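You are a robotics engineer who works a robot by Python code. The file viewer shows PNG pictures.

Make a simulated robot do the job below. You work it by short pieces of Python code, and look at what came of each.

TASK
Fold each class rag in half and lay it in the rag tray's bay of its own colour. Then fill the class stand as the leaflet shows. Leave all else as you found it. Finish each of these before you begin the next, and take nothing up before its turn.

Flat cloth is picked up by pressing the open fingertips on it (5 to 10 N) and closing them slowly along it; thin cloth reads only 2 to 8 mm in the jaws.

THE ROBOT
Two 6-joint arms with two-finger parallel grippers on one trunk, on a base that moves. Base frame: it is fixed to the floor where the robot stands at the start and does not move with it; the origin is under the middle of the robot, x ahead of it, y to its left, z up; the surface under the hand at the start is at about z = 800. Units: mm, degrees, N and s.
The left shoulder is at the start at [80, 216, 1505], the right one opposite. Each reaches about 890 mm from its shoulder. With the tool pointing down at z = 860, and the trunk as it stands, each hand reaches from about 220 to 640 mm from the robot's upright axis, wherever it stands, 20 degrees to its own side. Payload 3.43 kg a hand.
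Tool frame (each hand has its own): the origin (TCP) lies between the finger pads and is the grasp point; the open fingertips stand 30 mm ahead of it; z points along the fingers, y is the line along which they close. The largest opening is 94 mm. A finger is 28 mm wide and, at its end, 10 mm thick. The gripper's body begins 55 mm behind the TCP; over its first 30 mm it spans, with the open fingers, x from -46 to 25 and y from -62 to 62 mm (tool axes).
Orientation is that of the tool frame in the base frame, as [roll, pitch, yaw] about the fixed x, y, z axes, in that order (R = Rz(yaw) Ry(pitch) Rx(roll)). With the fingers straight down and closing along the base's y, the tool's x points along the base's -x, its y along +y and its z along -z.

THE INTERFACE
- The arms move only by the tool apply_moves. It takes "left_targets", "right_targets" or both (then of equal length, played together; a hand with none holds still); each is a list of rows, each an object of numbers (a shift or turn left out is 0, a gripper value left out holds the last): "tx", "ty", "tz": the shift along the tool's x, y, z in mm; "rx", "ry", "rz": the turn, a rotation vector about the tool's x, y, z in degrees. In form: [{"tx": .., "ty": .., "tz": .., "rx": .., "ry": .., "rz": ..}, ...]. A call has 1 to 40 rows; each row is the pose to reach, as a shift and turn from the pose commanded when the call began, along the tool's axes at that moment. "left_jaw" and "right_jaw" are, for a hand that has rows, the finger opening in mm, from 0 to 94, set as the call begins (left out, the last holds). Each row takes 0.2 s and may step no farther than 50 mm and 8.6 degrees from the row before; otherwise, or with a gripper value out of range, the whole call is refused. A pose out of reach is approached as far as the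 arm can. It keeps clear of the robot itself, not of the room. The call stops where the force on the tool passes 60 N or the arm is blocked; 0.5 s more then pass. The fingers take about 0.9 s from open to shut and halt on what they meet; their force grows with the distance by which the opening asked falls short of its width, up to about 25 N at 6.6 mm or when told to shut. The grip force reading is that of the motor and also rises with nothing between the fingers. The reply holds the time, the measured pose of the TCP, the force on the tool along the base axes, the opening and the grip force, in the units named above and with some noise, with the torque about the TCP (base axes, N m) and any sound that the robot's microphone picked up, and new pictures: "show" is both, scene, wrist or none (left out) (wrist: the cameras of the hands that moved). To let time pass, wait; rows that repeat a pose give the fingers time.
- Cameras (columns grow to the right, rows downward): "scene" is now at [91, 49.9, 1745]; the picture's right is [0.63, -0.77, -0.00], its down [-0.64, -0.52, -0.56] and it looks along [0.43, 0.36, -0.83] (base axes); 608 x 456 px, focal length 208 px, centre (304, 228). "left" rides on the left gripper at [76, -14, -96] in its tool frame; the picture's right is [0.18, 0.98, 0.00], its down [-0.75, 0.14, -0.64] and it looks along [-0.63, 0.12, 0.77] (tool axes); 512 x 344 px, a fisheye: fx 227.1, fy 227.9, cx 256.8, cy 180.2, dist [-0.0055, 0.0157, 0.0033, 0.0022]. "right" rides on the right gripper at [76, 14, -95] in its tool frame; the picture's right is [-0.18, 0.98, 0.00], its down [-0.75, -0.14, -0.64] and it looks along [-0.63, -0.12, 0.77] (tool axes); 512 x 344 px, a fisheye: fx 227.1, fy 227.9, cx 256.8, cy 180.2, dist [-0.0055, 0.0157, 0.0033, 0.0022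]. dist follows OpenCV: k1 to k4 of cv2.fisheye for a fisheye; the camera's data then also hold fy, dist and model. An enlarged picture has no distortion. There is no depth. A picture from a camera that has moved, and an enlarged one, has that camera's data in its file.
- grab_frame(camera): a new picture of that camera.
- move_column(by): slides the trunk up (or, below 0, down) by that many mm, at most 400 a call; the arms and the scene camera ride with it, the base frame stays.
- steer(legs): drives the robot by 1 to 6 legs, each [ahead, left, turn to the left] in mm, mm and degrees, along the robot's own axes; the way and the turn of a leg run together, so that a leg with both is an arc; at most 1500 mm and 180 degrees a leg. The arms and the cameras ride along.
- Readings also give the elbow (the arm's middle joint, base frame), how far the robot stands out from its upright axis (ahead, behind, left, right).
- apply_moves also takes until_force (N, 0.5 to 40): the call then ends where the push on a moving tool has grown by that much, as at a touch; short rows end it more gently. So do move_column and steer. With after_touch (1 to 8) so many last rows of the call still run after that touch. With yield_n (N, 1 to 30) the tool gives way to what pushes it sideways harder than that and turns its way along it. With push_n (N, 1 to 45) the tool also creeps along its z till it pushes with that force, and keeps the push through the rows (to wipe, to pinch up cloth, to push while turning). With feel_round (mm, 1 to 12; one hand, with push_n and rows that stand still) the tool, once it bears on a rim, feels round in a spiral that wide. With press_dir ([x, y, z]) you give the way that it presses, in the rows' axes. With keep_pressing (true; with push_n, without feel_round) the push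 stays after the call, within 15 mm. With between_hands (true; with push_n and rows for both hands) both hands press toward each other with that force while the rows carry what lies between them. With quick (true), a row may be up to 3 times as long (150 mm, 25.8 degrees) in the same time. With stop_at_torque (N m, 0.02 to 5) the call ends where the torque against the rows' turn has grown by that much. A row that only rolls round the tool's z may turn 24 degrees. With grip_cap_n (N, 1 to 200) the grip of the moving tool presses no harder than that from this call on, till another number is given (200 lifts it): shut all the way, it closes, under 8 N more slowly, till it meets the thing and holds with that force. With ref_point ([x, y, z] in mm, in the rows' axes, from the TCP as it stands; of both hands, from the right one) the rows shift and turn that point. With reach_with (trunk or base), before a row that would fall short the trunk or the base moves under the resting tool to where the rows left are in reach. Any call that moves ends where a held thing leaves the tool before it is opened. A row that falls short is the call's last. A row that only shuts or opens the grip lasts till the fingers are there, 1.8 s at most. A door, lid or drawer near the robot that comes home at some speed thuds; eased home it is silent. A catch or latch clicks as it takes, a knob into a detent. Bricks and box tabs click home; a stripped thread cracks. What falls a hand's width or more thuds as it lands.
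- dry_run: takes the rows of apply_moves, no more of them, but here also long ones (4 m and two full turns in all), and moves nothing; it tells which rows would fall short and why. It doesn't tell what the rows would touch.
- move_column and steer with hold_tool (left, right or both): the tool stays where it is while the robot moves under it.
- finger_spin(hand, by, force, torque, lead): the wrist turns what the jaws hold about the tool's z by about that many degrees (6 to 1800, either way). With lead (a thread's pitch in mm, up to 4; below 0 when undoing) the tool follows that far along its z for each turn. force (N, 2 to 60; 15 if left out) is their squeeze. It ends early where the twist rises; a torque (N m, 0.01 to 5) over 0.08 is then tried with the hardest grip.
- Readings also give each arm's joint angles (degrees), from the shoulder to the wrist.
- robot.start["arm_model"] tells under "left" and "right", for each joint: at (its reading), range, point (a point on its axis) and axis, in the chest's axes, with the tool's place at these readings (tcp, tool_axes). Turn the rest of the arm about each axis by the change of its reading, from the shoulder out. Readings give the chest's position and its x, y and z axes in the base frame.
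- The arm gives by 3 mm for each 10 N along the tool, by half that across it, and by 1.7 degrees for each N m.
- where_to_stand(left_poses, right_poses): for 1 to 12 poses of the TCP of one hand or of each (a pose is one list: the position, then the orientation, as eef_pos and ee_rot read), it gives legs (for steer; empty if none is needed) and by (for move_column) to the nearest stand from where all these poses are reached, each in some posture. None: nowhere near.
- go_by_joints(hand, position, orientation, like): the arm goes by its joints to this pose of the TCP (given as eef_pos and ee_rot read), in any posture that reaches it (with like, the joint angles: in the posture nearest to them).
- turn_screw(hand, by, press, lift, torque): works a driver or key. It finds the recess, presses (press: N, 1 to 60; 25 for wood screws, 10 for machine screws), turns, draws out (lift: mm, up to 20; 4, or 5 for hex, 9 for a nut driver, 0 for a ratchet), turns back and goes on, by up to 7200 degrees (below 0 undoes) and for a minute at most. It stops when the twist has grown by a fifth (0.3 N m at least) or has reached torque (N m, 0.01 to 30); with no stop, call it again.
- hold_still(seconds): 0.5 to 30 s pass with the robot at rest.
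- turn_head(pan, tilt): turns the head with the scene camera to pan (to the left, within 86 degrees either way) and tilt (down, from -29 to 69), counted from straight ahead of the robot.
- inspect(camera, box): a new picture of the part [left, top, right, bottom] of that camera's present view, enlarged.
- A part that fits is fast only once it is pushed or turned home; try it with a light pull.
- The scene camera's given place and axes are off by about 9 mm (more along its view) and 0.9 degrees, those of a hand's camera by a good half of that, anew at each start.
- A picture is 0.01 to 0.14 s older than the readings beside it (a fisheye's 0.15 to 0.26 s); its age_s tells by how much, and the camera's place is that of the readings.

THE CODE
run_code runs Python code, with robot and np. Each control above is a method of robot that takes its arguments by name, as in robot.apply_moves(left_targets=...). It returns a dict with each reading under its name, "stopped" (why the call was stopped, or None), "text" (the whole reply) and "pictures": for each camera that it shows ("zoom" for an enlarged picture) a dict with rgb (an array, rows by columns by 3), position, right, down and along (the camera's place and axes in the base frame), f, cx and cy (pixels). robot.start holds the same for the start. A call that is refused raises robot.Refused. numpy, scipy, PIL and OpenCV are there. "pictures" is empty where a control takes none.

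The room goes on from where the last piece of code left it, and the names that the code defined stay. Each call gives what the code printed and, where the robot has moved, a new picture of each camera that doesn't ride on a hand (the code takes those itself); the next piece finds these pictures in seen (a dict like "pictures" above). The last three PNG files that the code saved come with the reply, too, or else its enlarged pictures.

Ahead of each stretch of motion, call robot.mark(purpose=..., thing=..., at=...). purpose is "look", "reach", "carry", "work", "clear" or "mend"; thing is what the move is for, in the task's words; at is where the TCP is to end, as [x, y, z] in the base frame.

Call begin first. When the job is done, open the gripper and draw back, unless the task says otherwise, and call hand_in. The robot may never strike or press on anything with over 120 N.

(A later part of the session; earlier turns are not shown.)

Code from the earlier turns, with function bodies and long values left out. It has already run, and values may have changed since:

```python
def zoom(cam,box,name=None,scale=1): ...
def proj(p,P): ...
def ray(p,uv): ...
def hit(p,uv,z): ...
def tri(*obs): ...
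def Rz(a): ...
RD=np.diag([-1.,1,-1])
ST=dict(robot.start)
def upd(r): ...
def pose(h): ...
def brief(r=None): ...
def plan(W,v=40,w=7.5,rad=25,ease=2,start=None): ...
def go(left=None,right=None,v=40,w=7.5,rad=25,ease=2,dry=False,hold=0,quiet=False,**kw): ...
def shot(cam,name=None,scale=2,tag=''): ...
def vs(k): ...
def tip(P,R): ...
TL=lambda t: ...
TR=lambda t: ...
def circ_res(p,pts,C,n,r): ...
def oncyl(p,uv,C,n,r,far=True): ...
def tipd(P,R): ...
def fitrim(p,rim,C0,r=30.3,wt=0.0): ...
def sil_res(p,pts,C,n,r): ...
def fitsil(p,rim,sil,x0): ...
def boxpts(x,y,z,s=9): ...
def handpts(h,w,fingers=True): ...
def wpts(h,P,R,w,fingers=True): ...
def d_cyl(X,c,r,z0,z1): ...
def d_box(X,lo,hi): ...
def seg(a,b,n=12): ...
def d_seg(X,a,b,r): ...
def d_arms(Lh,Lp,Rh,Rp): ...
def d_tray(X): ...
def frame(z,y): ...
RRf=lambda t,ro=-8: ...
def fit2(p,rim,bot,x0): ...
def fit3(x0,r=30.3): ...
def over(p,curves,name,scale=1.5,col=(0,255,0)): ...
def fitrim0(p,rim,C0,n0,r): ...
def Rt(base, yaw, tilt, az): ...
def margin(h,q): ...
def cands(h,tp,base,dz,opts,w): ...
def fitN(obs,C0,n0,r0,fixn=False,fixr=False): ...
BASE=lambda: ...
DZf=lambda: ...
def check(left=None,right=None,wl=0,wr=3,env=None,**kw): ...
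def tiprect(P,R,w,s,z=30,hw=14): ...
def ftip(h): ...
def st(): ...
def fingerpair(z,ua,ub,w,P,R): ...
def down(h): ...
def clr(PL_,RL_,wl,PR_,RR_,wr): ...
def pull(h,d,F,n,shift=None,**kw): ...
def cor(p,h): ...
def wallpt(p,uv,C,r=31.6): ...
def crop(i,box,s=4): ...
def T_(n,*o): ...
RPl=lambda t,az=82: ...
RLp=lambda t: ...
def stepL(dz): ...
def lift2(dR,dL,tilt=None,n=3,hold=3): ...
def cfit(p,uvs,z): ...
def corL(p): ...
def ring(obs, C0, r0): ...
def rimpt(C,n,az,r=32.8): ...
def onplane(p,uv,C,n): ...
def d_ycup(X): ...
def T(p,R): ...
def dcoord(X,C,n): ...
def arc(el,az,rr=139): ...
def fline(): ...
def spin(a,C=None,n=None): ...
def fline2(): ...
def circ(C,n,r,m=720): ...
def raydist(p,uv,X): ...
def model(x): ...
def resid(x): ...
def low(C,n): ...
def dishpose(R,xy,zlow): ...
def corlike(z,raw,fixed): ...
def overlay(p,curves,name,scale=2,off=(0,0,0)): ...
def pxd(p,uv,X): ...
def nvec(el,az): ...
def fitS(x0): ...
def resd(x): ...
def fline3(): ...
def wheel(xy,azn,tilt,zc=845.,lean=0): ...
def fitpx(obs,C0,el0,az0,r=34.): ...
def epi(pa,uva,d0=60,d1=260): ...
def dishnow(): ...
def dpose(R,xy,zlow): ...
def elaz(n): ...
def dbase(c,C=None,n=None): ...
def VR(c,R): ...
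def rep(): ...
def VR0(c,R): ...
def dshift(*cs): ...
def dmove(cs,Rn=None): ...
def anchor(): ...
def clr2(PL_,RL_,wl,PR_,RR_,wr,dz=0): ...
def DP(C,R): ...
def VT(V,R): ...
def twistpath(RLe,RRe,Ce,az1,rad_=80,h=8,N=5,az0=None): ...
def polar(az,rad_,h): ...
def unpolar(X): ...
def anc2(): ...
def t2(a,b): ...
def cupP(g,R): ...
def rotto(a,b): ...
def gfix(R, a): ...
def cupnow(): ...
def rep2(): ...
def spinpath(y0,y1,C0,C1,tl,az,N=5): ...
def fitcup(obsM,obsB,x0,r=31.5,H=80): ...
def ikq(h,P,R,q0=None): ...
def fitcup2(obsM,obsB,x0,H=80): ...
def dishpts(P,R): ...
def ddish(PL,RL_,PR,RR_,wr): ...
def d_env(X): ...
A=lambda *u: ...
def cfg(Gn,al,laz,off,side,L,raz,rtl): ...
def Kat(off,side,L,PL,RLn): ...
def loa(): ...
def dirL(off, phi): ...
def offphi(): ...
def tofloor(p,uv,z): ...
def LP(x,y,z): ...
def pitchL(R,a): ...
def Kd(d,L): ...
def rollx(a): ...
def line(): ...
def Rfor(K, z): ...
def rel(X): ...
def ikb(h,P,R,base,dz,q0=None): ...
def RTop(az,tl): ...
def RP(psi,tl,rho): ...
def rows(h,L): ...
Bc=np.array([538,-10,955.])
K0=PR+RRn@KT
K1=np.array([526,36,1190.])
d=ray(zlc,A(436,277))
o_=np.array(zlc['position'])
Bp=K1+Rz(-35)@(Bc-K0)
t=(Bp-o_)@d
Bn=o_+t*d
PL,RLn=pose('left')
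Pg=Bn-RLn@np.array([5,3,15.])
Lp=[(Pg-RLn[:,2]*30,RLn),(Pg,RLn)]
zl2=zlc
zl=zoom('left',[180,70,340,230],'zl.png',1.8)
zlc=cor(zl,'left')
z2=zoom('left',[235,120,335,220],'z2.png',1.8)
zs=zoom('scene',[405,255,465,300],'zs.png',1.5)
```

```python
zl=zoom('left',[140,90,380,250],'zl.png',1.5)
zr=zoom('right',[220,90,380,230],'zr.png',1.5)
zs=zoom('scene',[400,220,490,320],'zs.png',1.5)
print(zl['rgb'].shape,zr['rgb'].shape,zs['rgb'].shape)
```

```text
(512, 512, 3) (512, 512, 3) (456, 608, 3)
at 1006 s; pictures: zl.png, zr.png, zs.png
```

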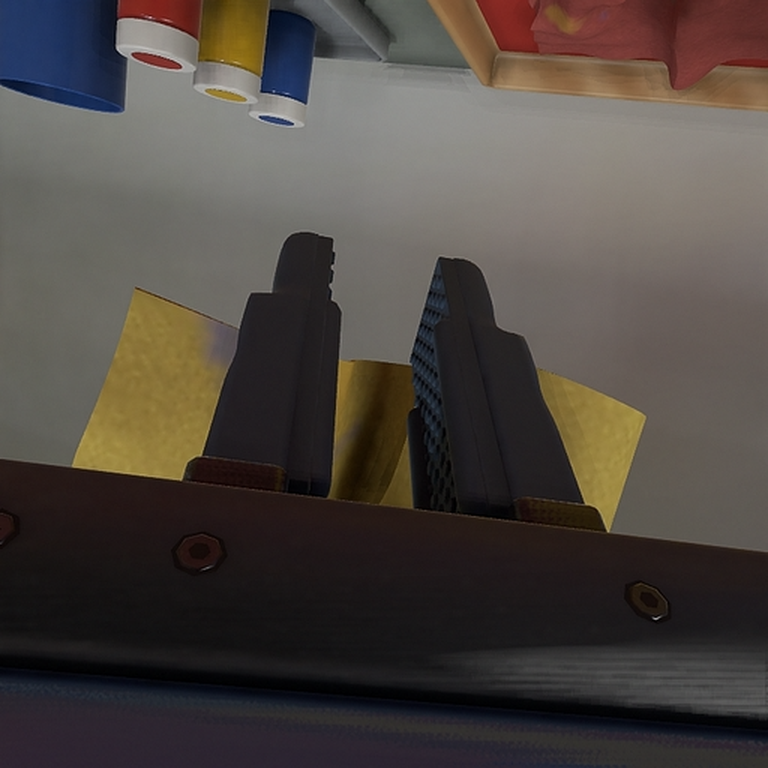

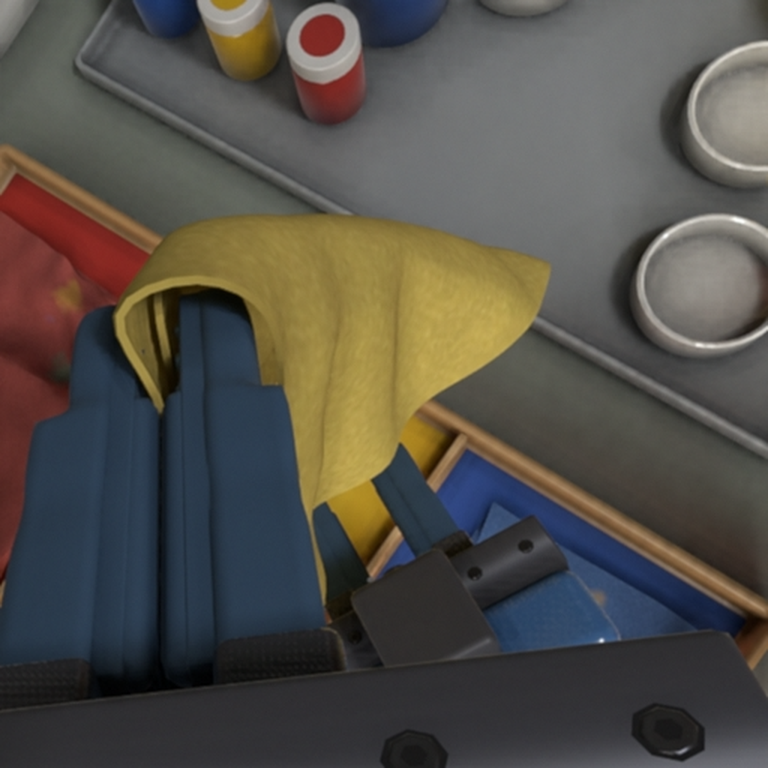

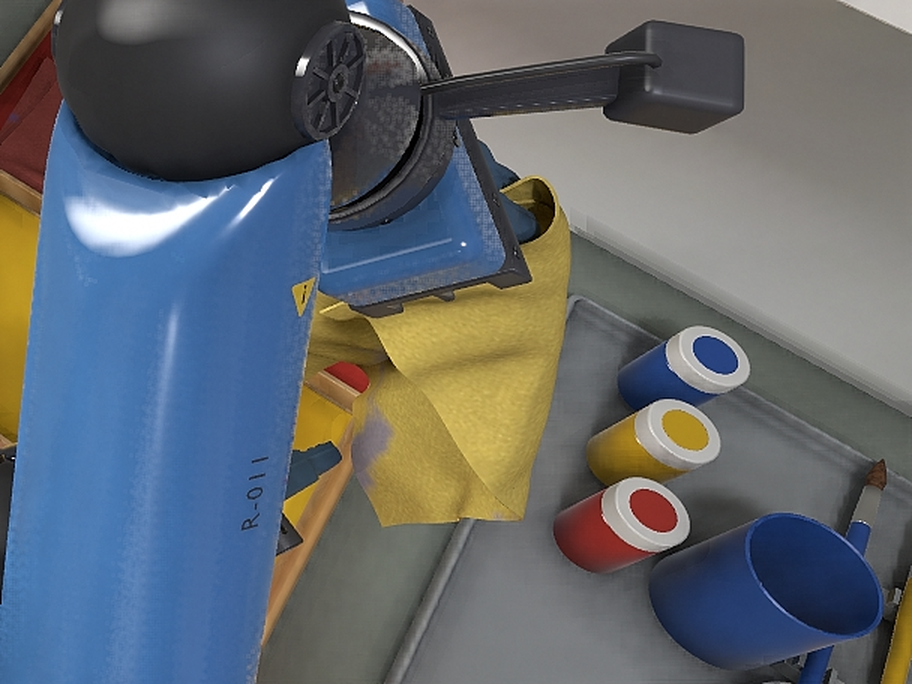

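```python
zlc=cor(zl,'left'); zrc=cor(zr,'right')
B15=lambda *u: np.array(u)/1.5
print('A l+s',tri((zlc,B15(135,289)),(zs,B15(382,525))))
print('A l+r',tri((zlc,B15(135,289)),(zrc,B15(549,265))))
print('A s+r',tri((zs,B15(382,525)),(zrc,B15(549,265))))
print('C s+r',tri((zs,B15(523,519)),(zrc,B15(549,265))))
print('tip in scene',np.array(proj(zs,ftip('left')))*1.5, np.array(proj(zs,ftip('left')-pose('left')[1][:,1]*16))*1.5)
print('tip in right',np.array(proj(zrc,ftip('left')))*1.5, np.array(proj(zrc,ftip('left')-pose('left')[1][:,1]*16))*1.5)
print('rtip in scene',np.array(proj(zs,ftip('right')))*1.5)
for z in (940,950,960,970,980,1000):
    print(z,hit(zlc,B15(135,289),z),hit(zlc,B15(646,416),z),hit(zs,B15(382,525),z))
print(zlc['position'])
```

```text
A l+s (array([536.5, -62.1, 948.6]), [11.040015842087742, 11.040015842087708])
A l+r (array([539.4, -81.4, 957. ]), [23.900708690026814, 23.90070869002675])
A s+r (array([519.4, -78.6, 972.2]), [15.21807404042703, 15.218074040427018])
C s+r (array([ 516.2,  -81.8, 1033. ]), [9.239493114110498, 9.239493114110413])
tip in scene [265.2 394.3] [286.3 421.4]
tip in right [319.  448.8] [354.8 428.2]
rtip in scene [450.  175.7]
940 [477.3   4.9 940. ] [473.7  55.1 940. ] [533.6 -72.3 940. ]
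950 [540.5 -51.1 950. ] [532.6  60.  950. ] [527.5 -69.4 950. ]
960 [ 603.8 -107.   960. ] [591.5  65.  960. ] [521.3 -66.5 960. ]
970 [ 667. -163.  970.] [650.4  69.9 970. ] [515.2 -63.6 970. ]
980 [ 730.3 -219.   980. ] [709.3  74.8 980. ] [509.  -60.7 980. ]
1000 [ 856.8 -330.9 1000. ] [ 827.1   84.7 1000. ] [ 496.7  -54.8 1000. ]
[425.1  51.1 931.8]
at 1006 s; pictures: none, as the robot has not moved
```

```python
Pl,Rl=pose('left')
tp=ftip('left')-Rl[:,1]*16
h_=hit(zs,B15(335,458),tp[2]+3); print(tp,h_,tp-h_)
zsc=dict(zs); zsc['position']=np.array(zs['position'])+np.r_[(tp-h_)[:2],0]
print('A l+s',tri((zlc,B15(135,289)),(zsc,B15(382,525))))
print('pleat s+r',tri((zsc,B15(523,519)),(zrc,B15(549,265))))
print('C s+r',tri((zsc,B15(322,310)),(zrc,B15(315,505))))
print('stain',tri((zlc,B15(222,335)),(zsc,B15(358,445))))
for uv in ((382,525),(352,440),(355,400),(385,362),(310,368)):
    print(uv,hit(zsc,B15(*uv),952))
```

```text
[551.  -13.  945.8] [546.3 -39.  948.8] [ 4.6 26.  -3. ]
A l+s (array([532.7, -43.9, 948.8]), [0.2043860894084568, 0.20438608940834438])
pleat s+r (array([ 514. ,  -63.4, 1047.5]), [2.9064747417550403, 2.9064747417550914])
C s+r (array([ 528.4,   36.9, 1075.2]), [12.03665212982569, 12.036652129825708])
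stain (array([553.1, -24.2, 958.4]), [9.046989744528807, 9.046989744528632])
(382, 525) [530.9 -42.8 952. ]
(352, 440) [563.6 -15.3 952. ]
(355, 400) [585.4  -8.4 952. ]
(385, 362) [615.9 -12.7 952. ]
(310, 368) [587.5  16.3 952. ]
at 1006 s; pictures: none, as the robot has not moved
```

```python
zl0=zlc
for uv in ((646,416),(600,390),(540,368),(410,365),(340,360),(238,327),(135,289)):
    print(uv,hit(zlc,B15(*uv),950),hit(zlc,B15(*uv),955))
Rb=Rt(RD,-26,66,-26)
wl=[T((497,31,946),Rb),T((508,70,946),Rb)]
o=check(left=wl,wl=30,wr=3,v=25,rad=12)
assert o[:,3:].min()>-1 and o[:,2].min()>12
robot.mark(purpose='reach',thing='yellow rag corner',at=[float(x) for x in wl[-1][0]])
go(left=wl,v=25,rad=12,left_jaw=30)
pl=shot('left','l.png',1.8)
zl=zoom('left',[140,90,380,250],'zl.png',1.5); zlc=cor(zl,'left')
zr=zoom('right',[220,90,380,230],'zr.png',1.5); zrc=cor(zr,'right')
```

```text
(646, 416) [532.6  60.  950. ] [562.   62.5 955. ]
(600, 390) [549.2  52.4 950. ] [583.2  52.7 955. ]
(540, 368) [560.9  39.6 950. ] [598.1  36.5 955. ]
(410, 365) [527.6  20.8 950. ] [555.7  12.6 955. ]
(340, 360) [517.   12.1 950. ] [542.2   1.5 955. ]
(238, 327) [524.3 -12.4 950. ] [551.5 -29.8 955. ]
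(135, 289) [540.5 -51.1 950. ] [572.1 -79.1 955. ]
rows 7 min envL,envR,arms,-ikL,-ikR [79. 57. 63. -0. -0.] at [0 0 3 4 0]
t 1008.0 stopped: None chest [  -1.    87.  1421.6]
  left [480.8  82.3 959.9] [-179.9   66.   154.4] F [ 0.5  0.5 -0.6] w 30.1 g 0.0 q [-31. -13. 106. -10. -28.  11.]
  right [ 522.5   40.6 1194.5] [-168.2  -49.1  -56.2] F [ 0.4  0.3 -0.4] w 4.6 g 25.0 q [ -40.   25.  115.  -56. -114. -125.]
  > left joints allow a turn about the tool's z of: [180.0, -160.0]
at 1009 s; pictures: scene, l.png, zl.png, zr.png
```

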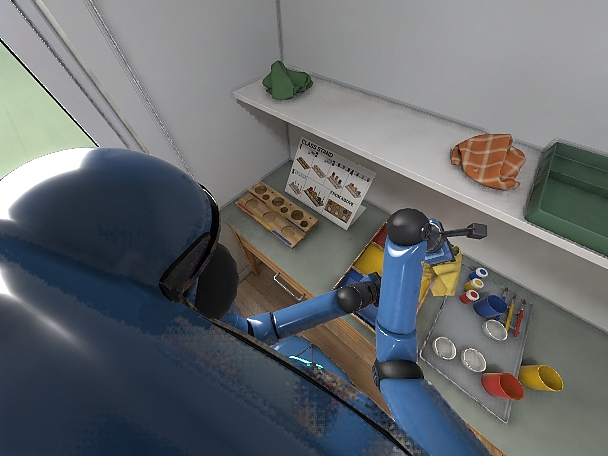

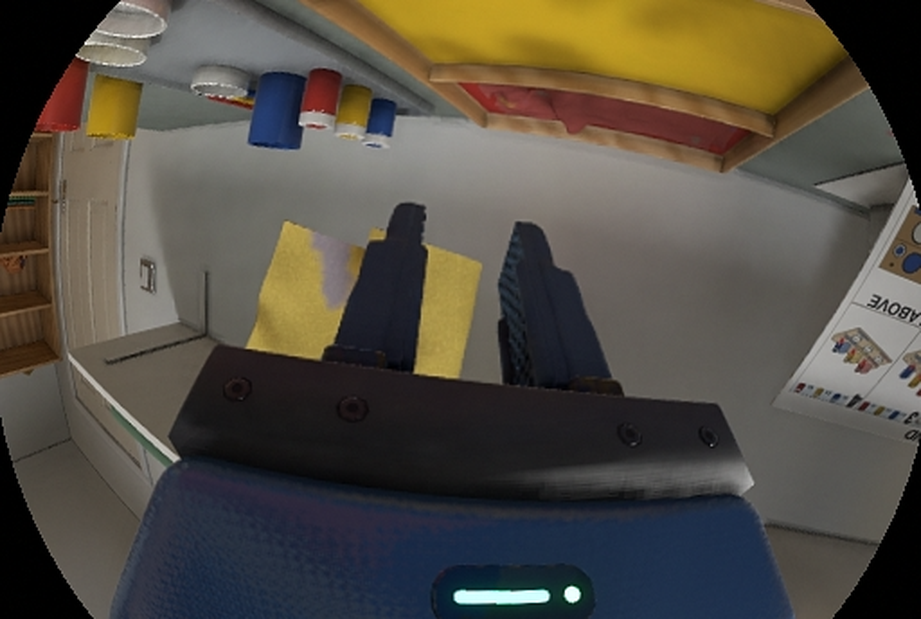

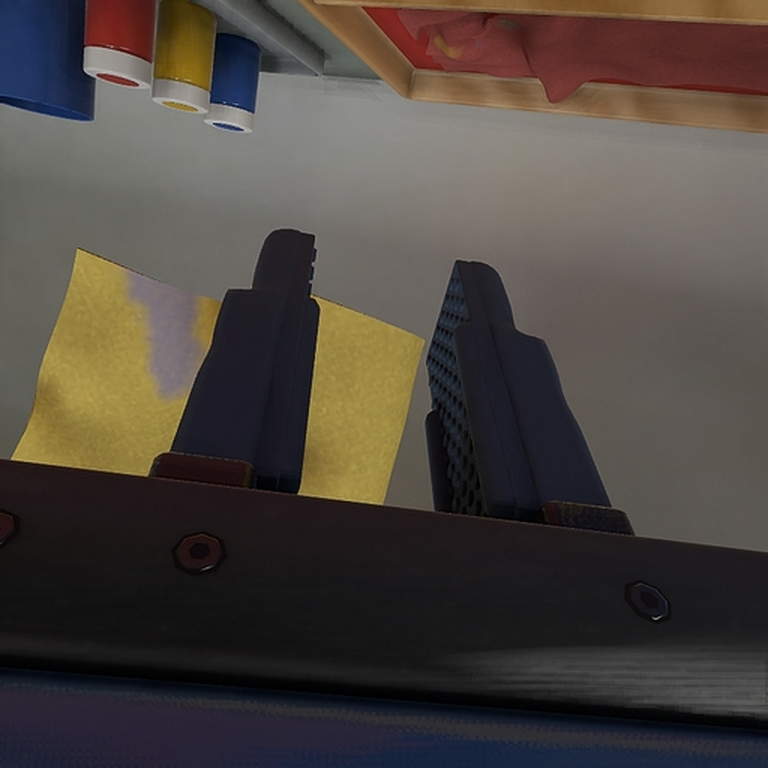

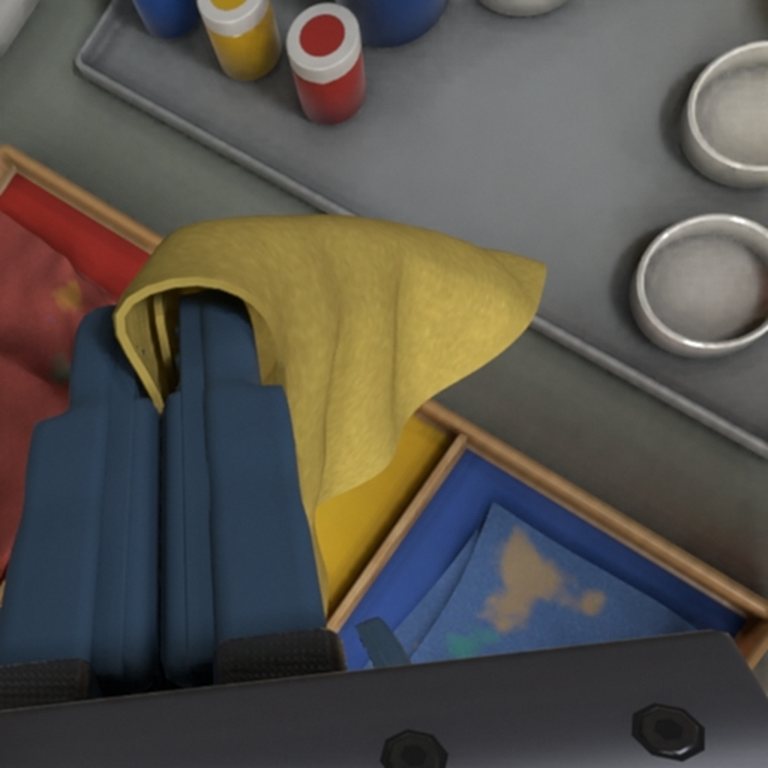

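```python
print('B',tri((zl0,B15(646,416)),(zlc,B15(424,340))))
print('A',tri((zl0,B15(135,289)),(zlc,B15(78,247))))
print('B side',tri((zl0,B15(612,530)),(zlc,B15(384,500))))
for uv in ((424,340),(370,318),(316,294),(222,300),(130,268),(78,247)):
    print(uv,hit(zlc,B15(*uv),950),hit(zlc,B15(*uv),955))
z3=zoom('left',[140,90,380,250],'zl.png',1.5)
zs=zoom('scene',[380,220,470,320],'zs.png',1.5)
```

```text
B (array([579. ,  63.8, 959.1]), [1.2520537358039265, 1.252053735803927])
A (array([533.9, -45.3, 949. ]), [0.07538555254121382, 0.07538555254130347])
B side (array([557.5,  65.3, 995.8]), [15.662518472076625, 15.662518472076735])
(424, 340) [498.9  85.3 950. ] [537.4  74.8 955. ]
(370, 318) [517.9  65.4 950. ] [562.2  48.9 955. ]
(316, 294) [551.7  33.6 950. ] [606.3   7.5 955. ]
(222, 300) [491.7  39.7 950. ] [528.   15.4 955. ]
(130, 268) [514.7  -6.7 950. ] [558.  -45.1 955. ]
(78, 247) [543.4 -55.1 950. ] [ 595.5 -108.2  955. ]
at 1010 s; pictures: zl.png, zs.png
```

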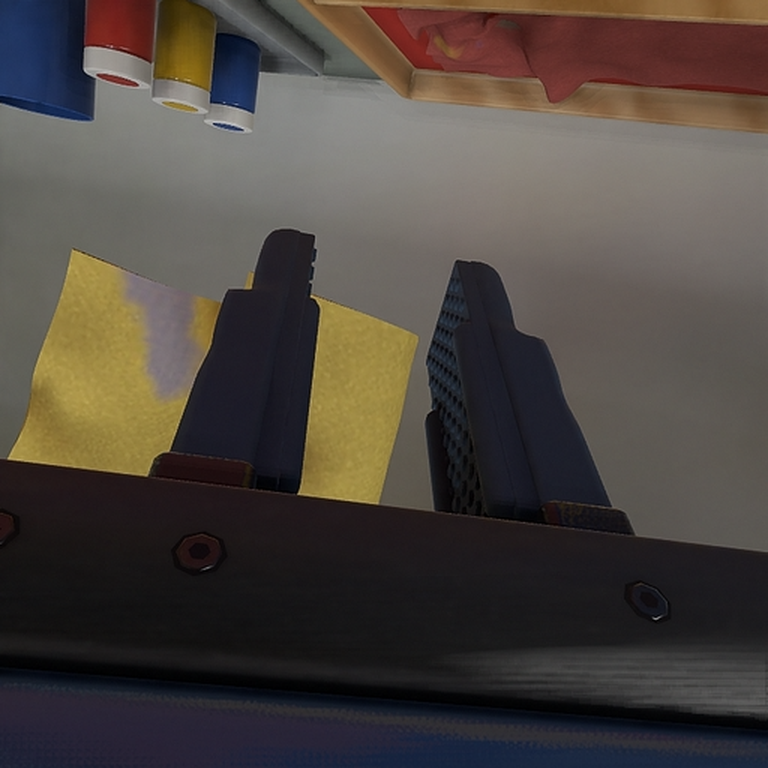

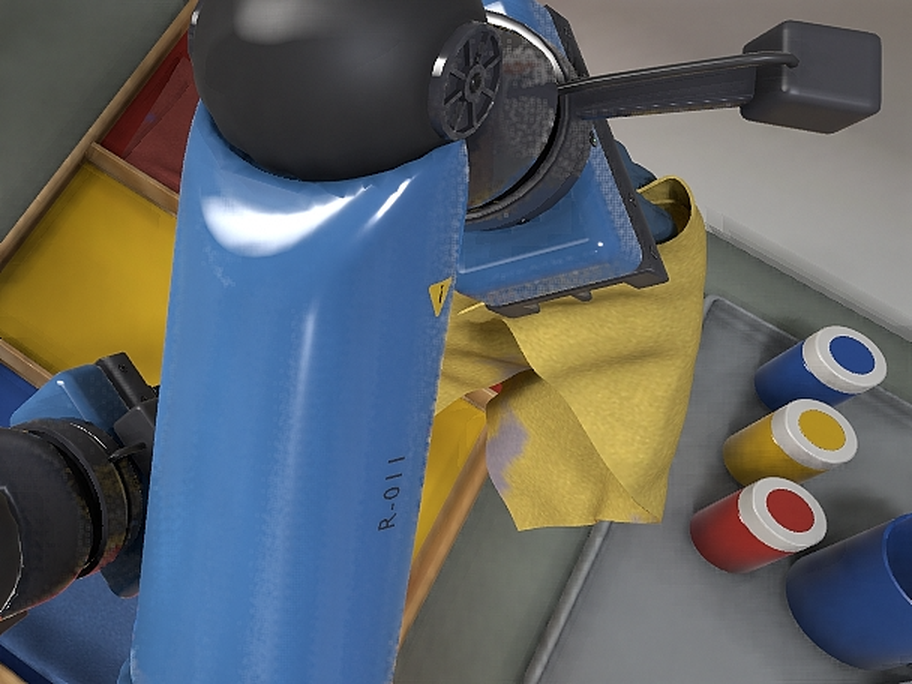

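```python
Ac=np.array([533.9,-45.3,949.])
PRr,RRr=pose('right')
for az in (-20,-10,0,10,20,30):
    for tl in (60,70,80):
        R=Rt(RD,az,tl,az)
        P,_=T(Ac+R[:,2]*14,R)
        print(az,tl,clr(P,R,26,PRr,RRr,4),ikq('left',P,R)[0])
print(ST['right_elbow'] if 'right_elbow' in ST else [k for k in ST])
```

```text
-20 60 {'ik': (0, 0), 'elbow': (89, 114), 'env': (90, 57), 'arms': 17, 'zmin': (916, 1163)} [-46.   6.   0.  89. -33. -43.  39.]
-20 70 {'ik': (0, 0), 'elbow': (86, 114), 'env': (68, 57), 'arms': 26, 'zmin': (894, 1163)} [-47.   4.   0.  86. -51. -33.  56.]
-20 80 {'ik': (0, 0), 'elbow': (79, 114), 'env': (47, 57), 'arms': 43, 'zmin': (873, 1163)} [-48.   4.   0.  79. -82. -27.  86.]
-10 60 {'ik': (0, 0), 'elbow': (86, 114), 'env': (90, 57), 'arms': -4, 'zmin': (916, 1163)} [-50.   9.   0.  86. -45. -51.  54.]
-10 70 {'ik': (0, 0), 'elbow': (81, 114), 'env': (68, 57), 'arms': 5, 'zmin': (894, 1163)} [-51.   8.   0.  81. -62. -44.  70.]
-10 80 {'ik': (0, 0), 'elbow': (75, 114), 'env': (47, 57), 'arms': 22, 'zmin': (873, 1163)} [-52.   8.   0.  75. -84. -42.  91.]
0 60 {'ik': (0, 0), 'elbow': (80, 114), 'env': (90, 57), 'arms': -21, 'zmin': (916, 1163)} [-53.  13.   0.  80. -52. -60.  66.]
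0 70 {'ik': (0, 0), 'elbow': (75, 114), 'env': (68, 57), 'arms': -13, 'zmin': (894, 1163)} [-55.  12.   0.  75. -67. -56.  79.]
0 80 {'ik': (0, 0), 'elbow': (68, 114), 'env': (47, 57), 'arms': 3, 'zmin': (873, 1163)} [-56.  13.   0.  68. -84. -55.  95.]
10 60 {'ik': (0, 0), 'elbow': (73, 114), 'env': (90, 57), 'arms': -36, 'zmin': (916, 1163)} [-55.  18.   0.  73. -57. -69.  76.]
10 70 {'ik': (0, 0), 'elbow': (67, 114), 'env': (68, 57), 'arms': -29, 'zmin': (894, 1163)} [-57.  18.   0.  67. -70. -67.  87.]
10 80 {'ik': (0, 0), 'elbow': (59, 114), 'env': (48, 57), 'arms': -18, 'zmin': (873, 1163)} [-58.  19.   0.  59. -84. -67.  99.]
20 60 {'ik': (0, 0), 'elbow': (64, 114), 'env': (95, 57), 'arms': -48, 'zmin': (916, 1163)} [-57.  24.   0.  64. -60. -77.  84.]
20 70 {'ik': (0, 0), 'elbow': (57, 114), 'env': (74, 57), 'arms': -48, 'zmin': (894, 1163)} [-58.  25.   0.  57. -71. -76.  94.]
20 80 {'ik': (0, 0), 'elbow': (45, 114), 'env': (54, 57), 'arms': -45, 'zmin': (873, 1163)} [-60.  27.   0.  45. -83. -77. 106.]
30 60 {'ik': (0, 0), 'elbow': (53, 114), 'env': (104, 57), 'arms': -59, 'zmin': (916, 1163)} [-57.  31.   0.  53. -60. -84.  94.]
30 70 {'ik': (0, 0), 'elbow': (42, 114), 'env': (84, 57), 'arms': -67, 'zmin': (894, 1163)} [-59.  34.   0.  42. -71. -84. 103.]
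30 80 {'ik': (1, 0), 'elbow': (12, 114), 'env': (65, 57), 'arms': -85, 'zmin': (873, 1163)} [-60.  45.   0.  12. -82. -84. 122.]
[222.8, -9.3, 1108.7]
at 1010 s; pictures: none, as the robot has not moved
```

```python
Ra=Rt(RD,-10,80,-10)
wl=[T((492,20,950),Rt(RD,-18,74,-18)),T(Ac-Ra[:,2]*30+np.array([0,0,1.]),Ra)]
o=check(left=wl,wl=26,wr=3,v=25,rad=20)
assert o[:,3:].min()>-1 and o[:,2].min()>12
robot.mark(purpose='reach',thing='yellow rag corner',at=[float(x) for x in wl[-1][0]])
go(left=wl,v=25,rad=20,left_jaw=26)
zl1=zlc
zl=zoom('left',[140,90,380,250],'zl.png',1.5); zlc=cor(zl,'left')
print(np.array(proj(zlc,Ac))*1.5)
zs=zoom('scene',[380,220,470,320],'zs.png',1.5)
```

```text
rows 7 min envL,envR,arms,-ikL,-ikR [56. 57. 11. -0. -0.] at [6 0 6 6 0]
Traceback (most recent call last):
  File "code552", line 4, in <module>
    assert o[:,3:].min()>-1 and o[:,2].min()>12
           ^^^^^^^^^^^^^^^^^^^^^^^^^^^^^^^^^^^^
AssertionError
at 1010 s; pictures: none, as the robot has not moved
```

```python
Ra=Rt(RD,-12,86,-12)
wl=[T((492,20,950),Rt(RD,-20,77,-20)),T(Ac-Ra[:,2]*28+np.array([0,0,2.]),Ra)]
o=check(left=wl,wl=26,wr=3,v=25,rad=20)
assert o[:,3:].min()>-1 and o[:,2].min()>15 and o[:,0].min()>15
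robot.mark(purpose='reach',thing='yellow rag corner',at=[float(x) for x in wl[-1][0]])
go(left=wl,v=25,rad=20,left_jaw=26)
zl1=zlc
zl=zoom('left',[140,90,380,250],'zl.png',1.5); zlc=cor(zl,'left')
print(np.array(proj(zlc,Ac))*1.5)
zs=zoom('scene',[380,220,470,320],'zs.png',1.5)
```

```text
rows 7 min envL,envR,arms,-ikL,-ikR [41. 57. 34. -0. -0.] at [6 0 6 6 0]
t 1012.2 stopped: None chest [  -0.9   87.1 1421.6]
  left [477.3 -33.8 952.8] [174.   86.1 162. ] F [-0.2 -0.3 -0.6] w 25.8 g 0.0 q [-56.   2.  77. -95. -44. 100.]
  right [ 522.5   40.7 1194.5] [-168.2  -49.1  -56.1] F [-0.8 -0.1  0.1] w 4.6 g 25.0 q [ -40.   25.  115.  -56. -114. -125.]
  > left joints allow a turn about the tool's z of: [270.0, -70.0]
[376.9 256. ]
at 1012 s; pictures: scene, zl.png, zs.png
```

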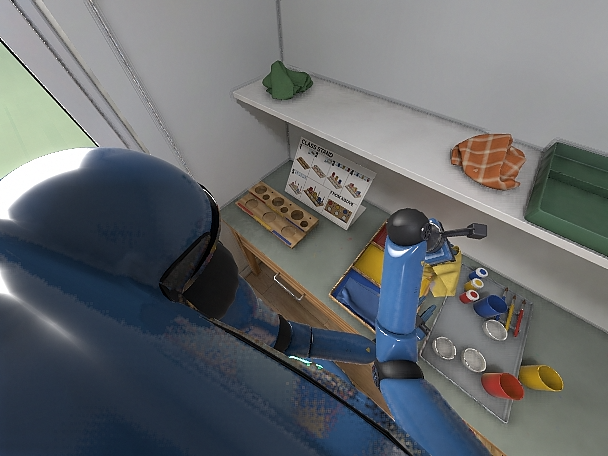

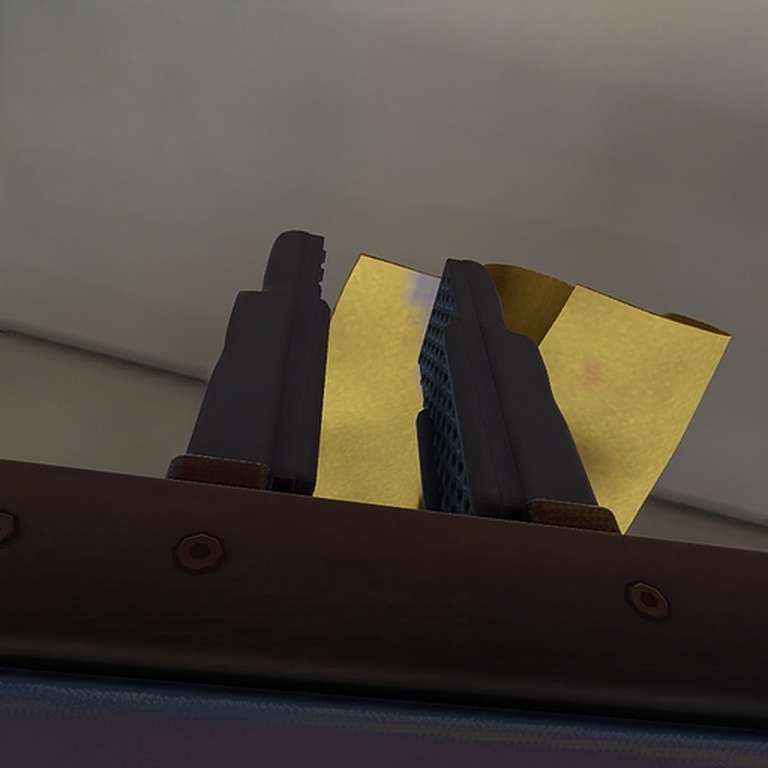

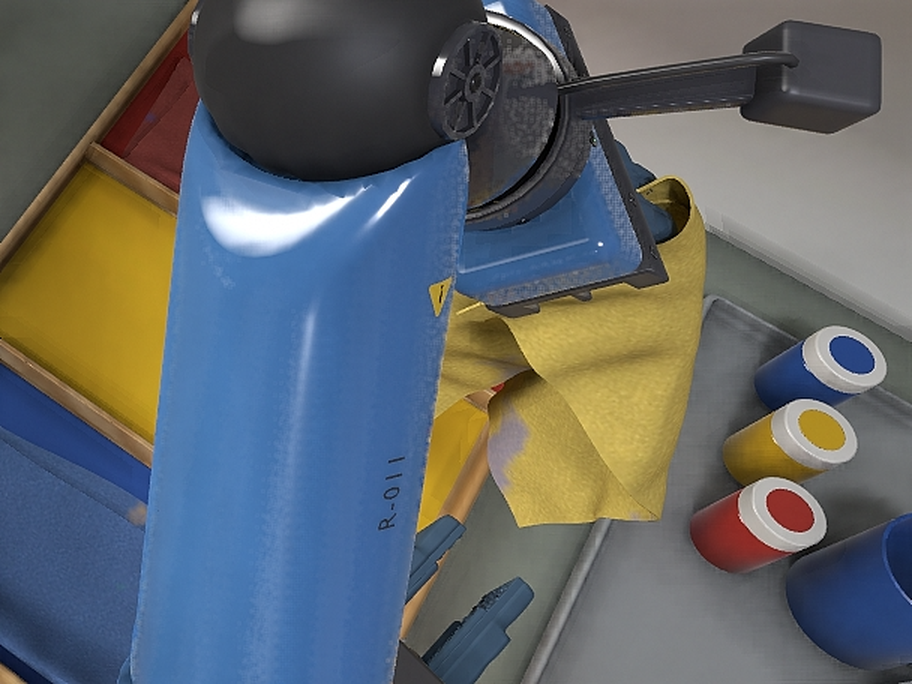

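```python
X,e=tri((zl0,B15(135,289)),(zl1,B15(76,248)),(zlc,B15(361,254))); print(X,e)
P,R=pose('left'); print('in tool',R.T@(X-P))
print('B',tri((zl1,B15(248,272)),(zlc,B15(577,284))),'pleat',tri((zl0,B15(646,416)),(zl1,B15(421,338)),(zlc,B15(730,337))))
# scene: finger tips centre and corner
tp=ftip('left'); 
c=hit(zs,B15(488,552),tp[2]+10); a=hit(zs,B15(520,526),949); print(tp,c,a,R.T@(a-c))
Ac=X
```

```text
[537.9 -49.8 950.2] [0.9103558187095914, 0.42082427484310636, 0.8529843006153557]
in tool [-1.6 -3.  62.6]
B (array([549.4,   9.3, 948.1]), [0.8410966084927063, 0.8410966084928247]) pleat (array([571. ,  63.8, 958.8]), [2.325633879436516, 0.8357359282817045, 2.2376158023952972])
[506.6 -40.  950.8] [498.5 -59.5 960.8] [527.9 -70.3 949. ] [ 9.6 -4.4 31.7]
at 1012 s; pictures: none, as the robot has not moved
```

```python
wl=[T(Ac+Ra[:,2]*16+Ra[:,1]*0.5,Ra)]
o=check(left=wl,wl=26,wr=3,v=18)
assert o[:,3:].min()>-1 and o[:,2].min()>15 and o[:,0].min()>15
robot.mark(purpose='reach',thing='yellow rag corner',at=[float(x) for x in wl[-1][0]])
go(left=wl,v=18)
zl2=zlc
zl=zoom('left',[180,110,340,230],'zl.png',1.5); zlc=cor(zl,'left')
print(np.array(proj(zlc,Ac))*1.5)
zs=zoom('scene',[400,260,460,320],'zs.png',1.5)
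```

```text
rows 5 min envL,envR,arms,-ikL,-ikR [37. 57. 36. -0. -0.] at [4 0 0 0 0]
t 1013.6 stopped: None chest [  -0.8   87.1 1421.6]
  left [524.6 -47.1 950.3] [-179.5   85.8  168.3] F [-0.2 -0.3  0.8] w 25.8 g 0.0 q [-52.   9.  69. -98. -40. 104.]
  right [ 522.6   40.7 1194.4] [-168.2  -49.1  -56.1] F [-0.1 -0.6 -0.4] w 4.6 g 25.3 q [ -40.   25.  115.  -56. -114. -125.]
  > left joints allow a turn about the tool's z of: [270.0, -60.0]
[355.1 326. ]
at 1014 s; pictures: scene, zl.png, zs.png
```

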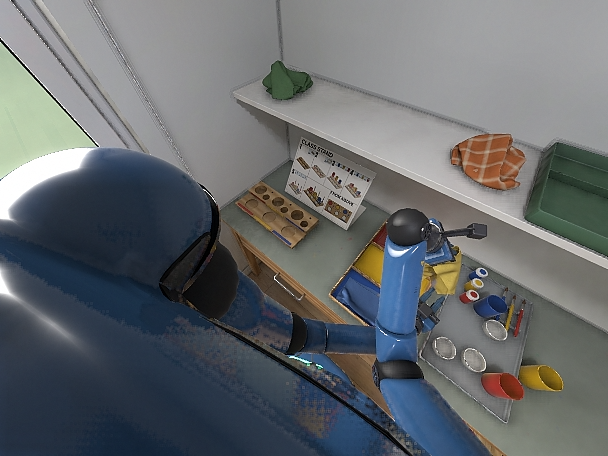

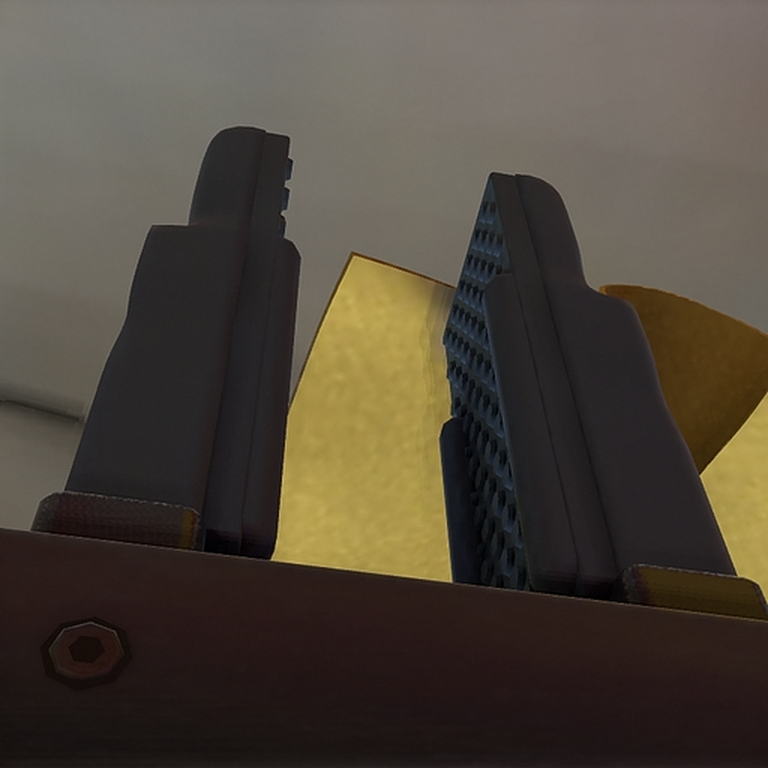

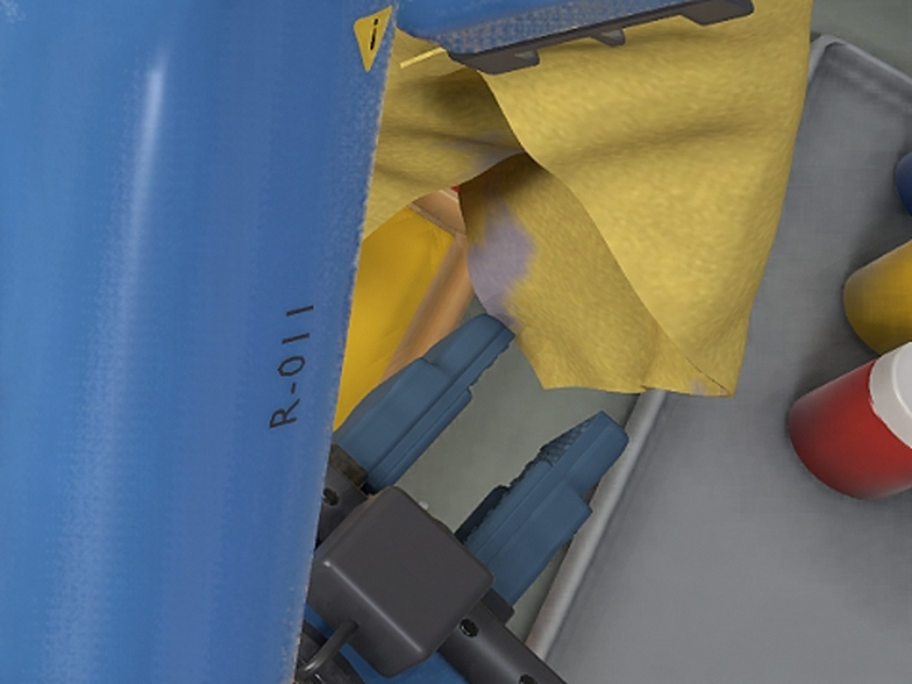

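```python
P,R=pose('left'); tp=ftip('left')
c=hit(zs,B15(558,372),tp[2]+11); off=np.r_[(tp-c)[:2],0]; print(off)
zsc=dict(zs); zsc['position']=np.array(zs['position'])+off
X,e=tri((zlc,B15(352,254)),(zsc,B15(545,388))); print(X,e,R.T@(X-P))
print('scene only',hit(zs,B15(545,388),949),'before 527.9 -70.3')
for uv in ((512,330),(480,290),(468,240),(462,185)): print(R.T@(hit(zsc,B15(*uv),950)-P))
z4=zoom('left',[180,110,340,230],'zl.png',1.5)
```

```text
[ 8.2 20.6  0. ]
[553.6 -54.7 948.3] [0.7448775534310441, 0.7448775534310424] [-0.2 -1.2 30. ]
scene only [544.9 -75.8 949. ] before 527.9 -70.3
[-2.4 14.3 36.7]
[-2.7 27.3 40. ]
[-3.5 38.7 51. ]
[-4.5 50.1 65.2]
at 1014 s; pictures: zl.png
```

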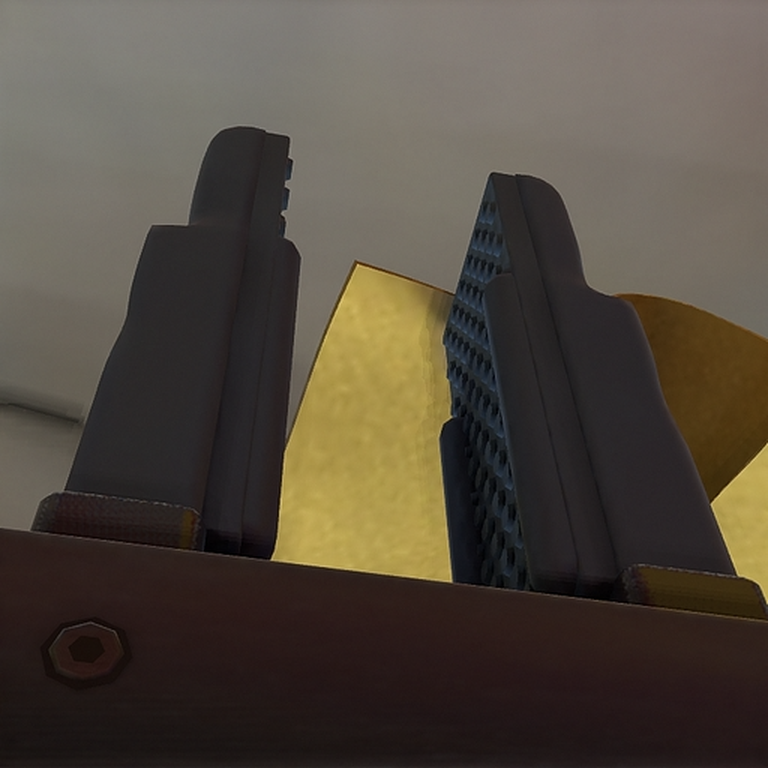

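```python
wl=[T(Ac-Ra[:,2]*8+Ra[:,1]*3,Ra),T(Ac-Ra[:,2]*6+Ra[:,1]*14,Ra),T(Ac+Ra[:,2]*23+Ra[:,1]*14,Ra)]
o=check(left=wl,wl=44,wr=3,v=12,rad=4)
assert o[:,3:].min()>-1 and o[:,2].min()>15 and o[:,0].min()>15
robot.mark(purpose='mend',thing='yellow rag corner',at=[float(x) for x in wl[-1][0]])
go(left=wl,v=12,rad=4,left_jaw=44)
zl=zoom('left',[180,110,340,230],'zl.png',1.5); zlc=cor(zl,'left')
print(np.array(proj(zlc,Ac))*1.5)
zs=zoom('scene',[400,260,460,320],'zs.png',1.5)
```

```text
rows 8 min envL,envR,arms,-ikL,-ikR [36. 57. 36. -0. -0.] at [7 0 2 7 0]
t 1016.0 stopped: None chest [  -0.8   87.  1421.6]
  left [534.6 -34.9 950.5] [-174.8   86.   173.5] F [-0.4  0.2  1.3] w 44.4 g 0.1 q [-50.   8.  69. -99. -38. 105.]
  right [ 522.6   40.6 1194.4] [-168.2  -49.1  -56.1] F [1.  0.5 0.1] w 4.6 g 25.2 q [ -40.   25.  115.  -56. -114. -125.]
  > left joints allow a turn about the tool's z of: [270.0, -60.0]
[253.  325.2]
at 1016 s; pictures: scene, zl.png, zs.png
```

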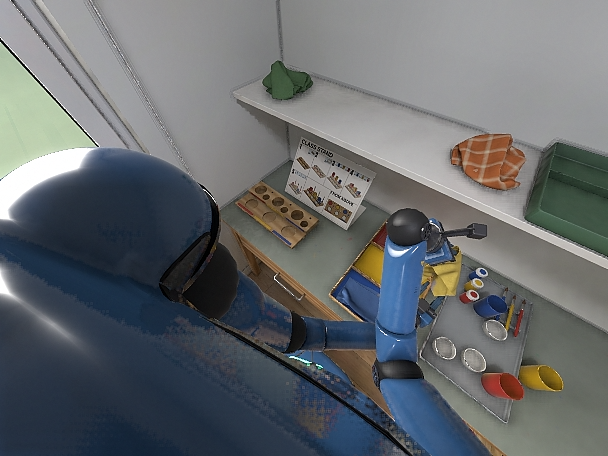

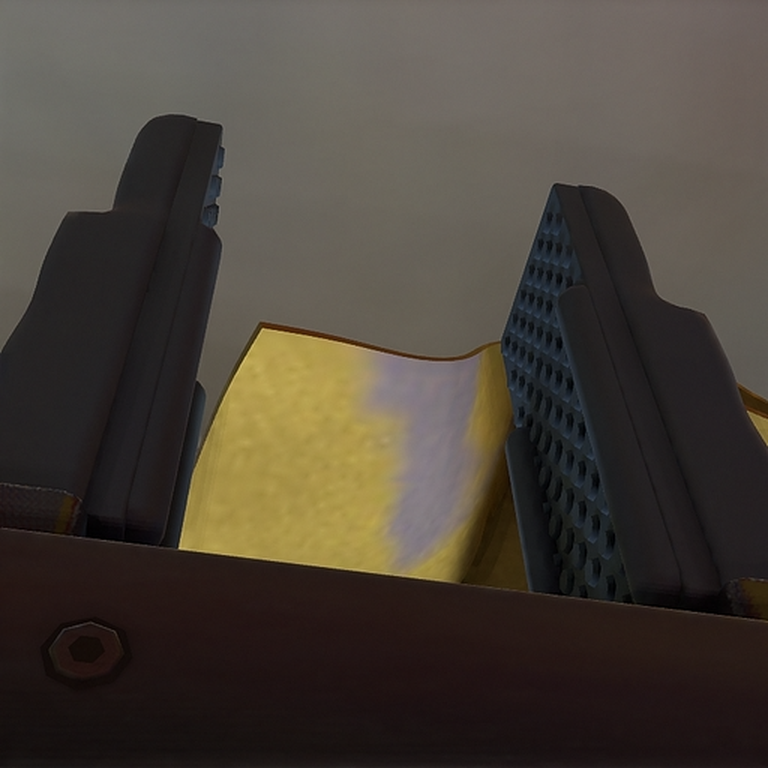

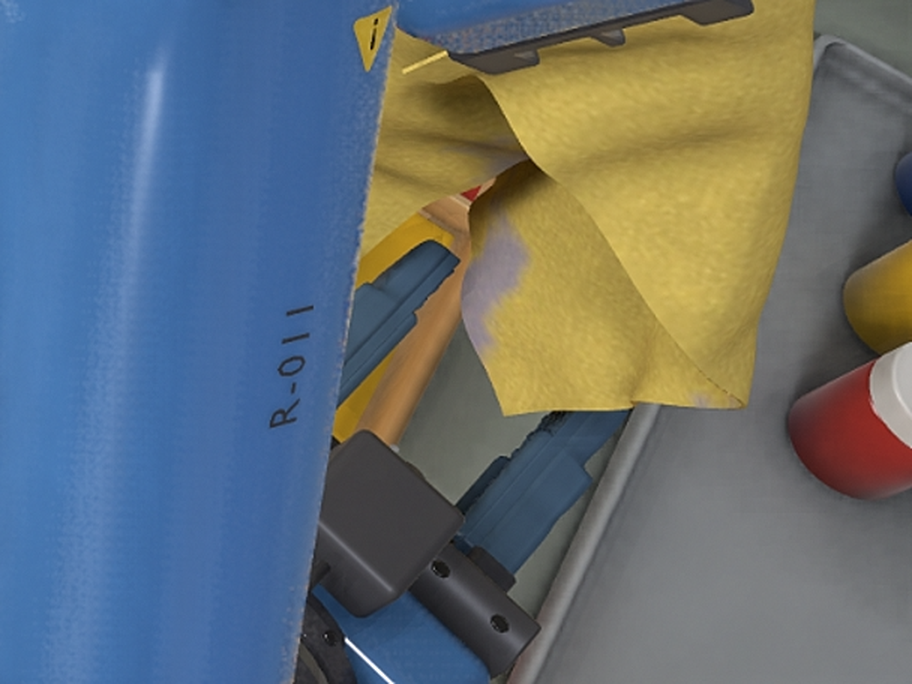

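```python
P,R=pose('left')
robot.mark(purpose='reach',thing='yellow rag corner',at=[float(x) for x in P])
upd(robot.apply_moves(left_targets=[{'ty':-1},{'ty':-2},{'ty':-3},{'ty':-4},{'ty':-4},{'ty':-4},{'ty':-4}],left_jaw=0,grip_cap_n=22)); st()
zl=zoom('left',[180,110,340,230],'zl.png',1.5); zlc=cor(zl,'left')
zs=zoom('scene',[400,260,460,320],'zs.png',1.5)
```

```text
t 1019.2 None | L tip [562.5 -43.8 948.8] F [-1.0, 0.6, -0.4] w 6.2 | R tip [ 540.1   25.6 1175.2] F [0.1, -0.1, -0.6] w 4.6
at 1020 s; pictures: scene, zl.png, zs.png
```

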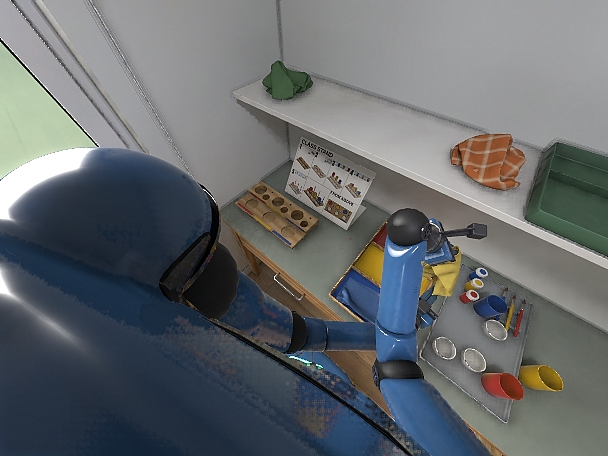

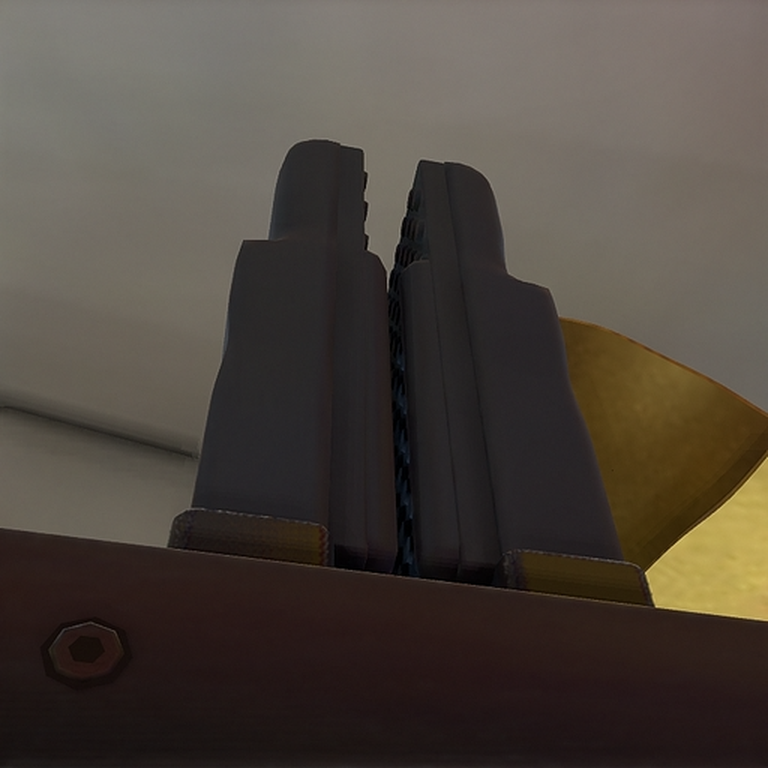

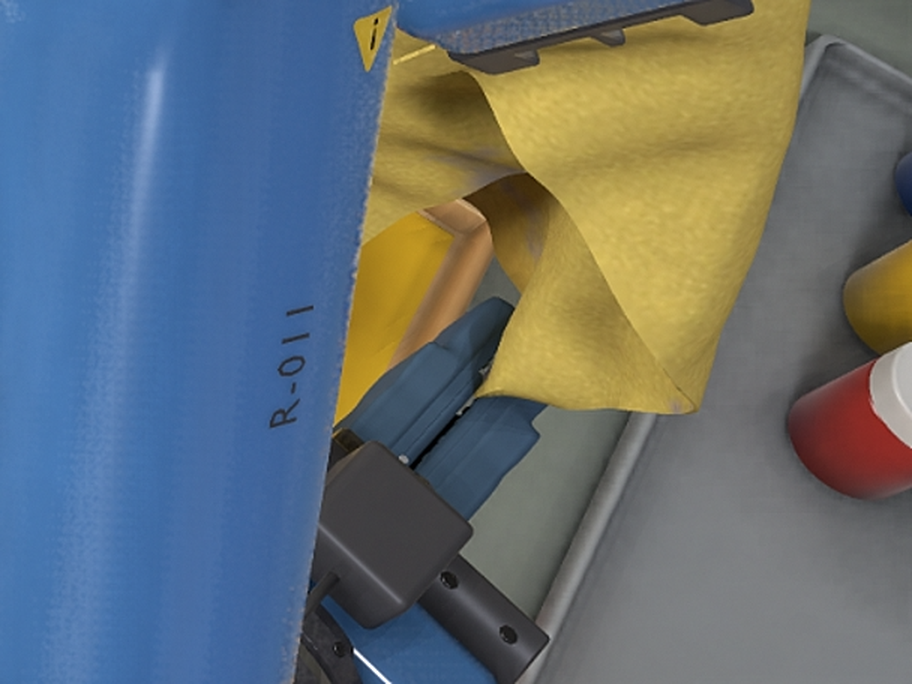

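```python
upd(robot.hold_still(seconds=0.5)) if False else None
wl=[T((495,-15,972),RP(-14,82,15)),T((460,70,1050),RP(-15,72,50)),T((485,150,1180),RP(-10,60,90))]
wr=[T((555,10,1170),RP(-32,50,-165)),T((565,-35,1150),RP(-15,50,-145)),T((555,-55,1110),RP(10,48,-120))]
o=check(left=wl,right=wr,wl=6,wr=5,v=25,rad=25)
print(o.round())
pl_=plan({'left':wl,'right':wr},v=25,rad=25)
print([round(np.linalg.norm((a[0]+a[1][:,2]*8)-(b[0]+b[1][:,2]*8))) for a,b in zip(pl_['left'],pl_['right'])])
print(ikq('left',*wl[-1]),ikq('right',*wr[-1]))
```

```text
rows 17 min envL,envR,arms,-ikL,-ikR [39. 53. 23. -0. -0.] at [ 0  3  4 16  2]
[[ 39.  56.  41.  -0.  -0.]
 [ 44.  55.  40.  -0.  -0.]
 [ 52.  54.  34.  -0.  -0.]
 [ 63.  53.  26.  -0.  -0.]
 [ 78.  53.  23.  -0.  -0.]
 [ 98.  54.  34.  -0.  -0.]
 [120.  55.  43.  -0.  -0.]
 [143.  56.  58.  -0.  -0.]
 [168.  58.  72.  -0.  -0.]
 [196.  60.  78.  -0.  -0.]
 [208.  64.  86.  -0.  -0.]
 [194.  67.  92.  -0.  -0.]
 [180.  71.  95.  -0.  -0.]
 [164.  75. 107.  -0.  -0.]
 [148.  80. 124.  -0.  -0.]
 [136.  82. 137.  -0.  -0.]
 [131.  84. 144.  -0.  -0.]]
[246, 238, 228, 220, 207, 193, 184, 180, 182, 181, 178, 179, 186, 198, 214, 226, 233]
(array([-30.,  -2.,   0., 147., -17., -87., -79.]), 0.0) (array([  -8.,    4.,    0.,  133.,    1.,  -88., -121.]), 0.0)
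at 1020 s; pictures: none, as the robot has not moved
```

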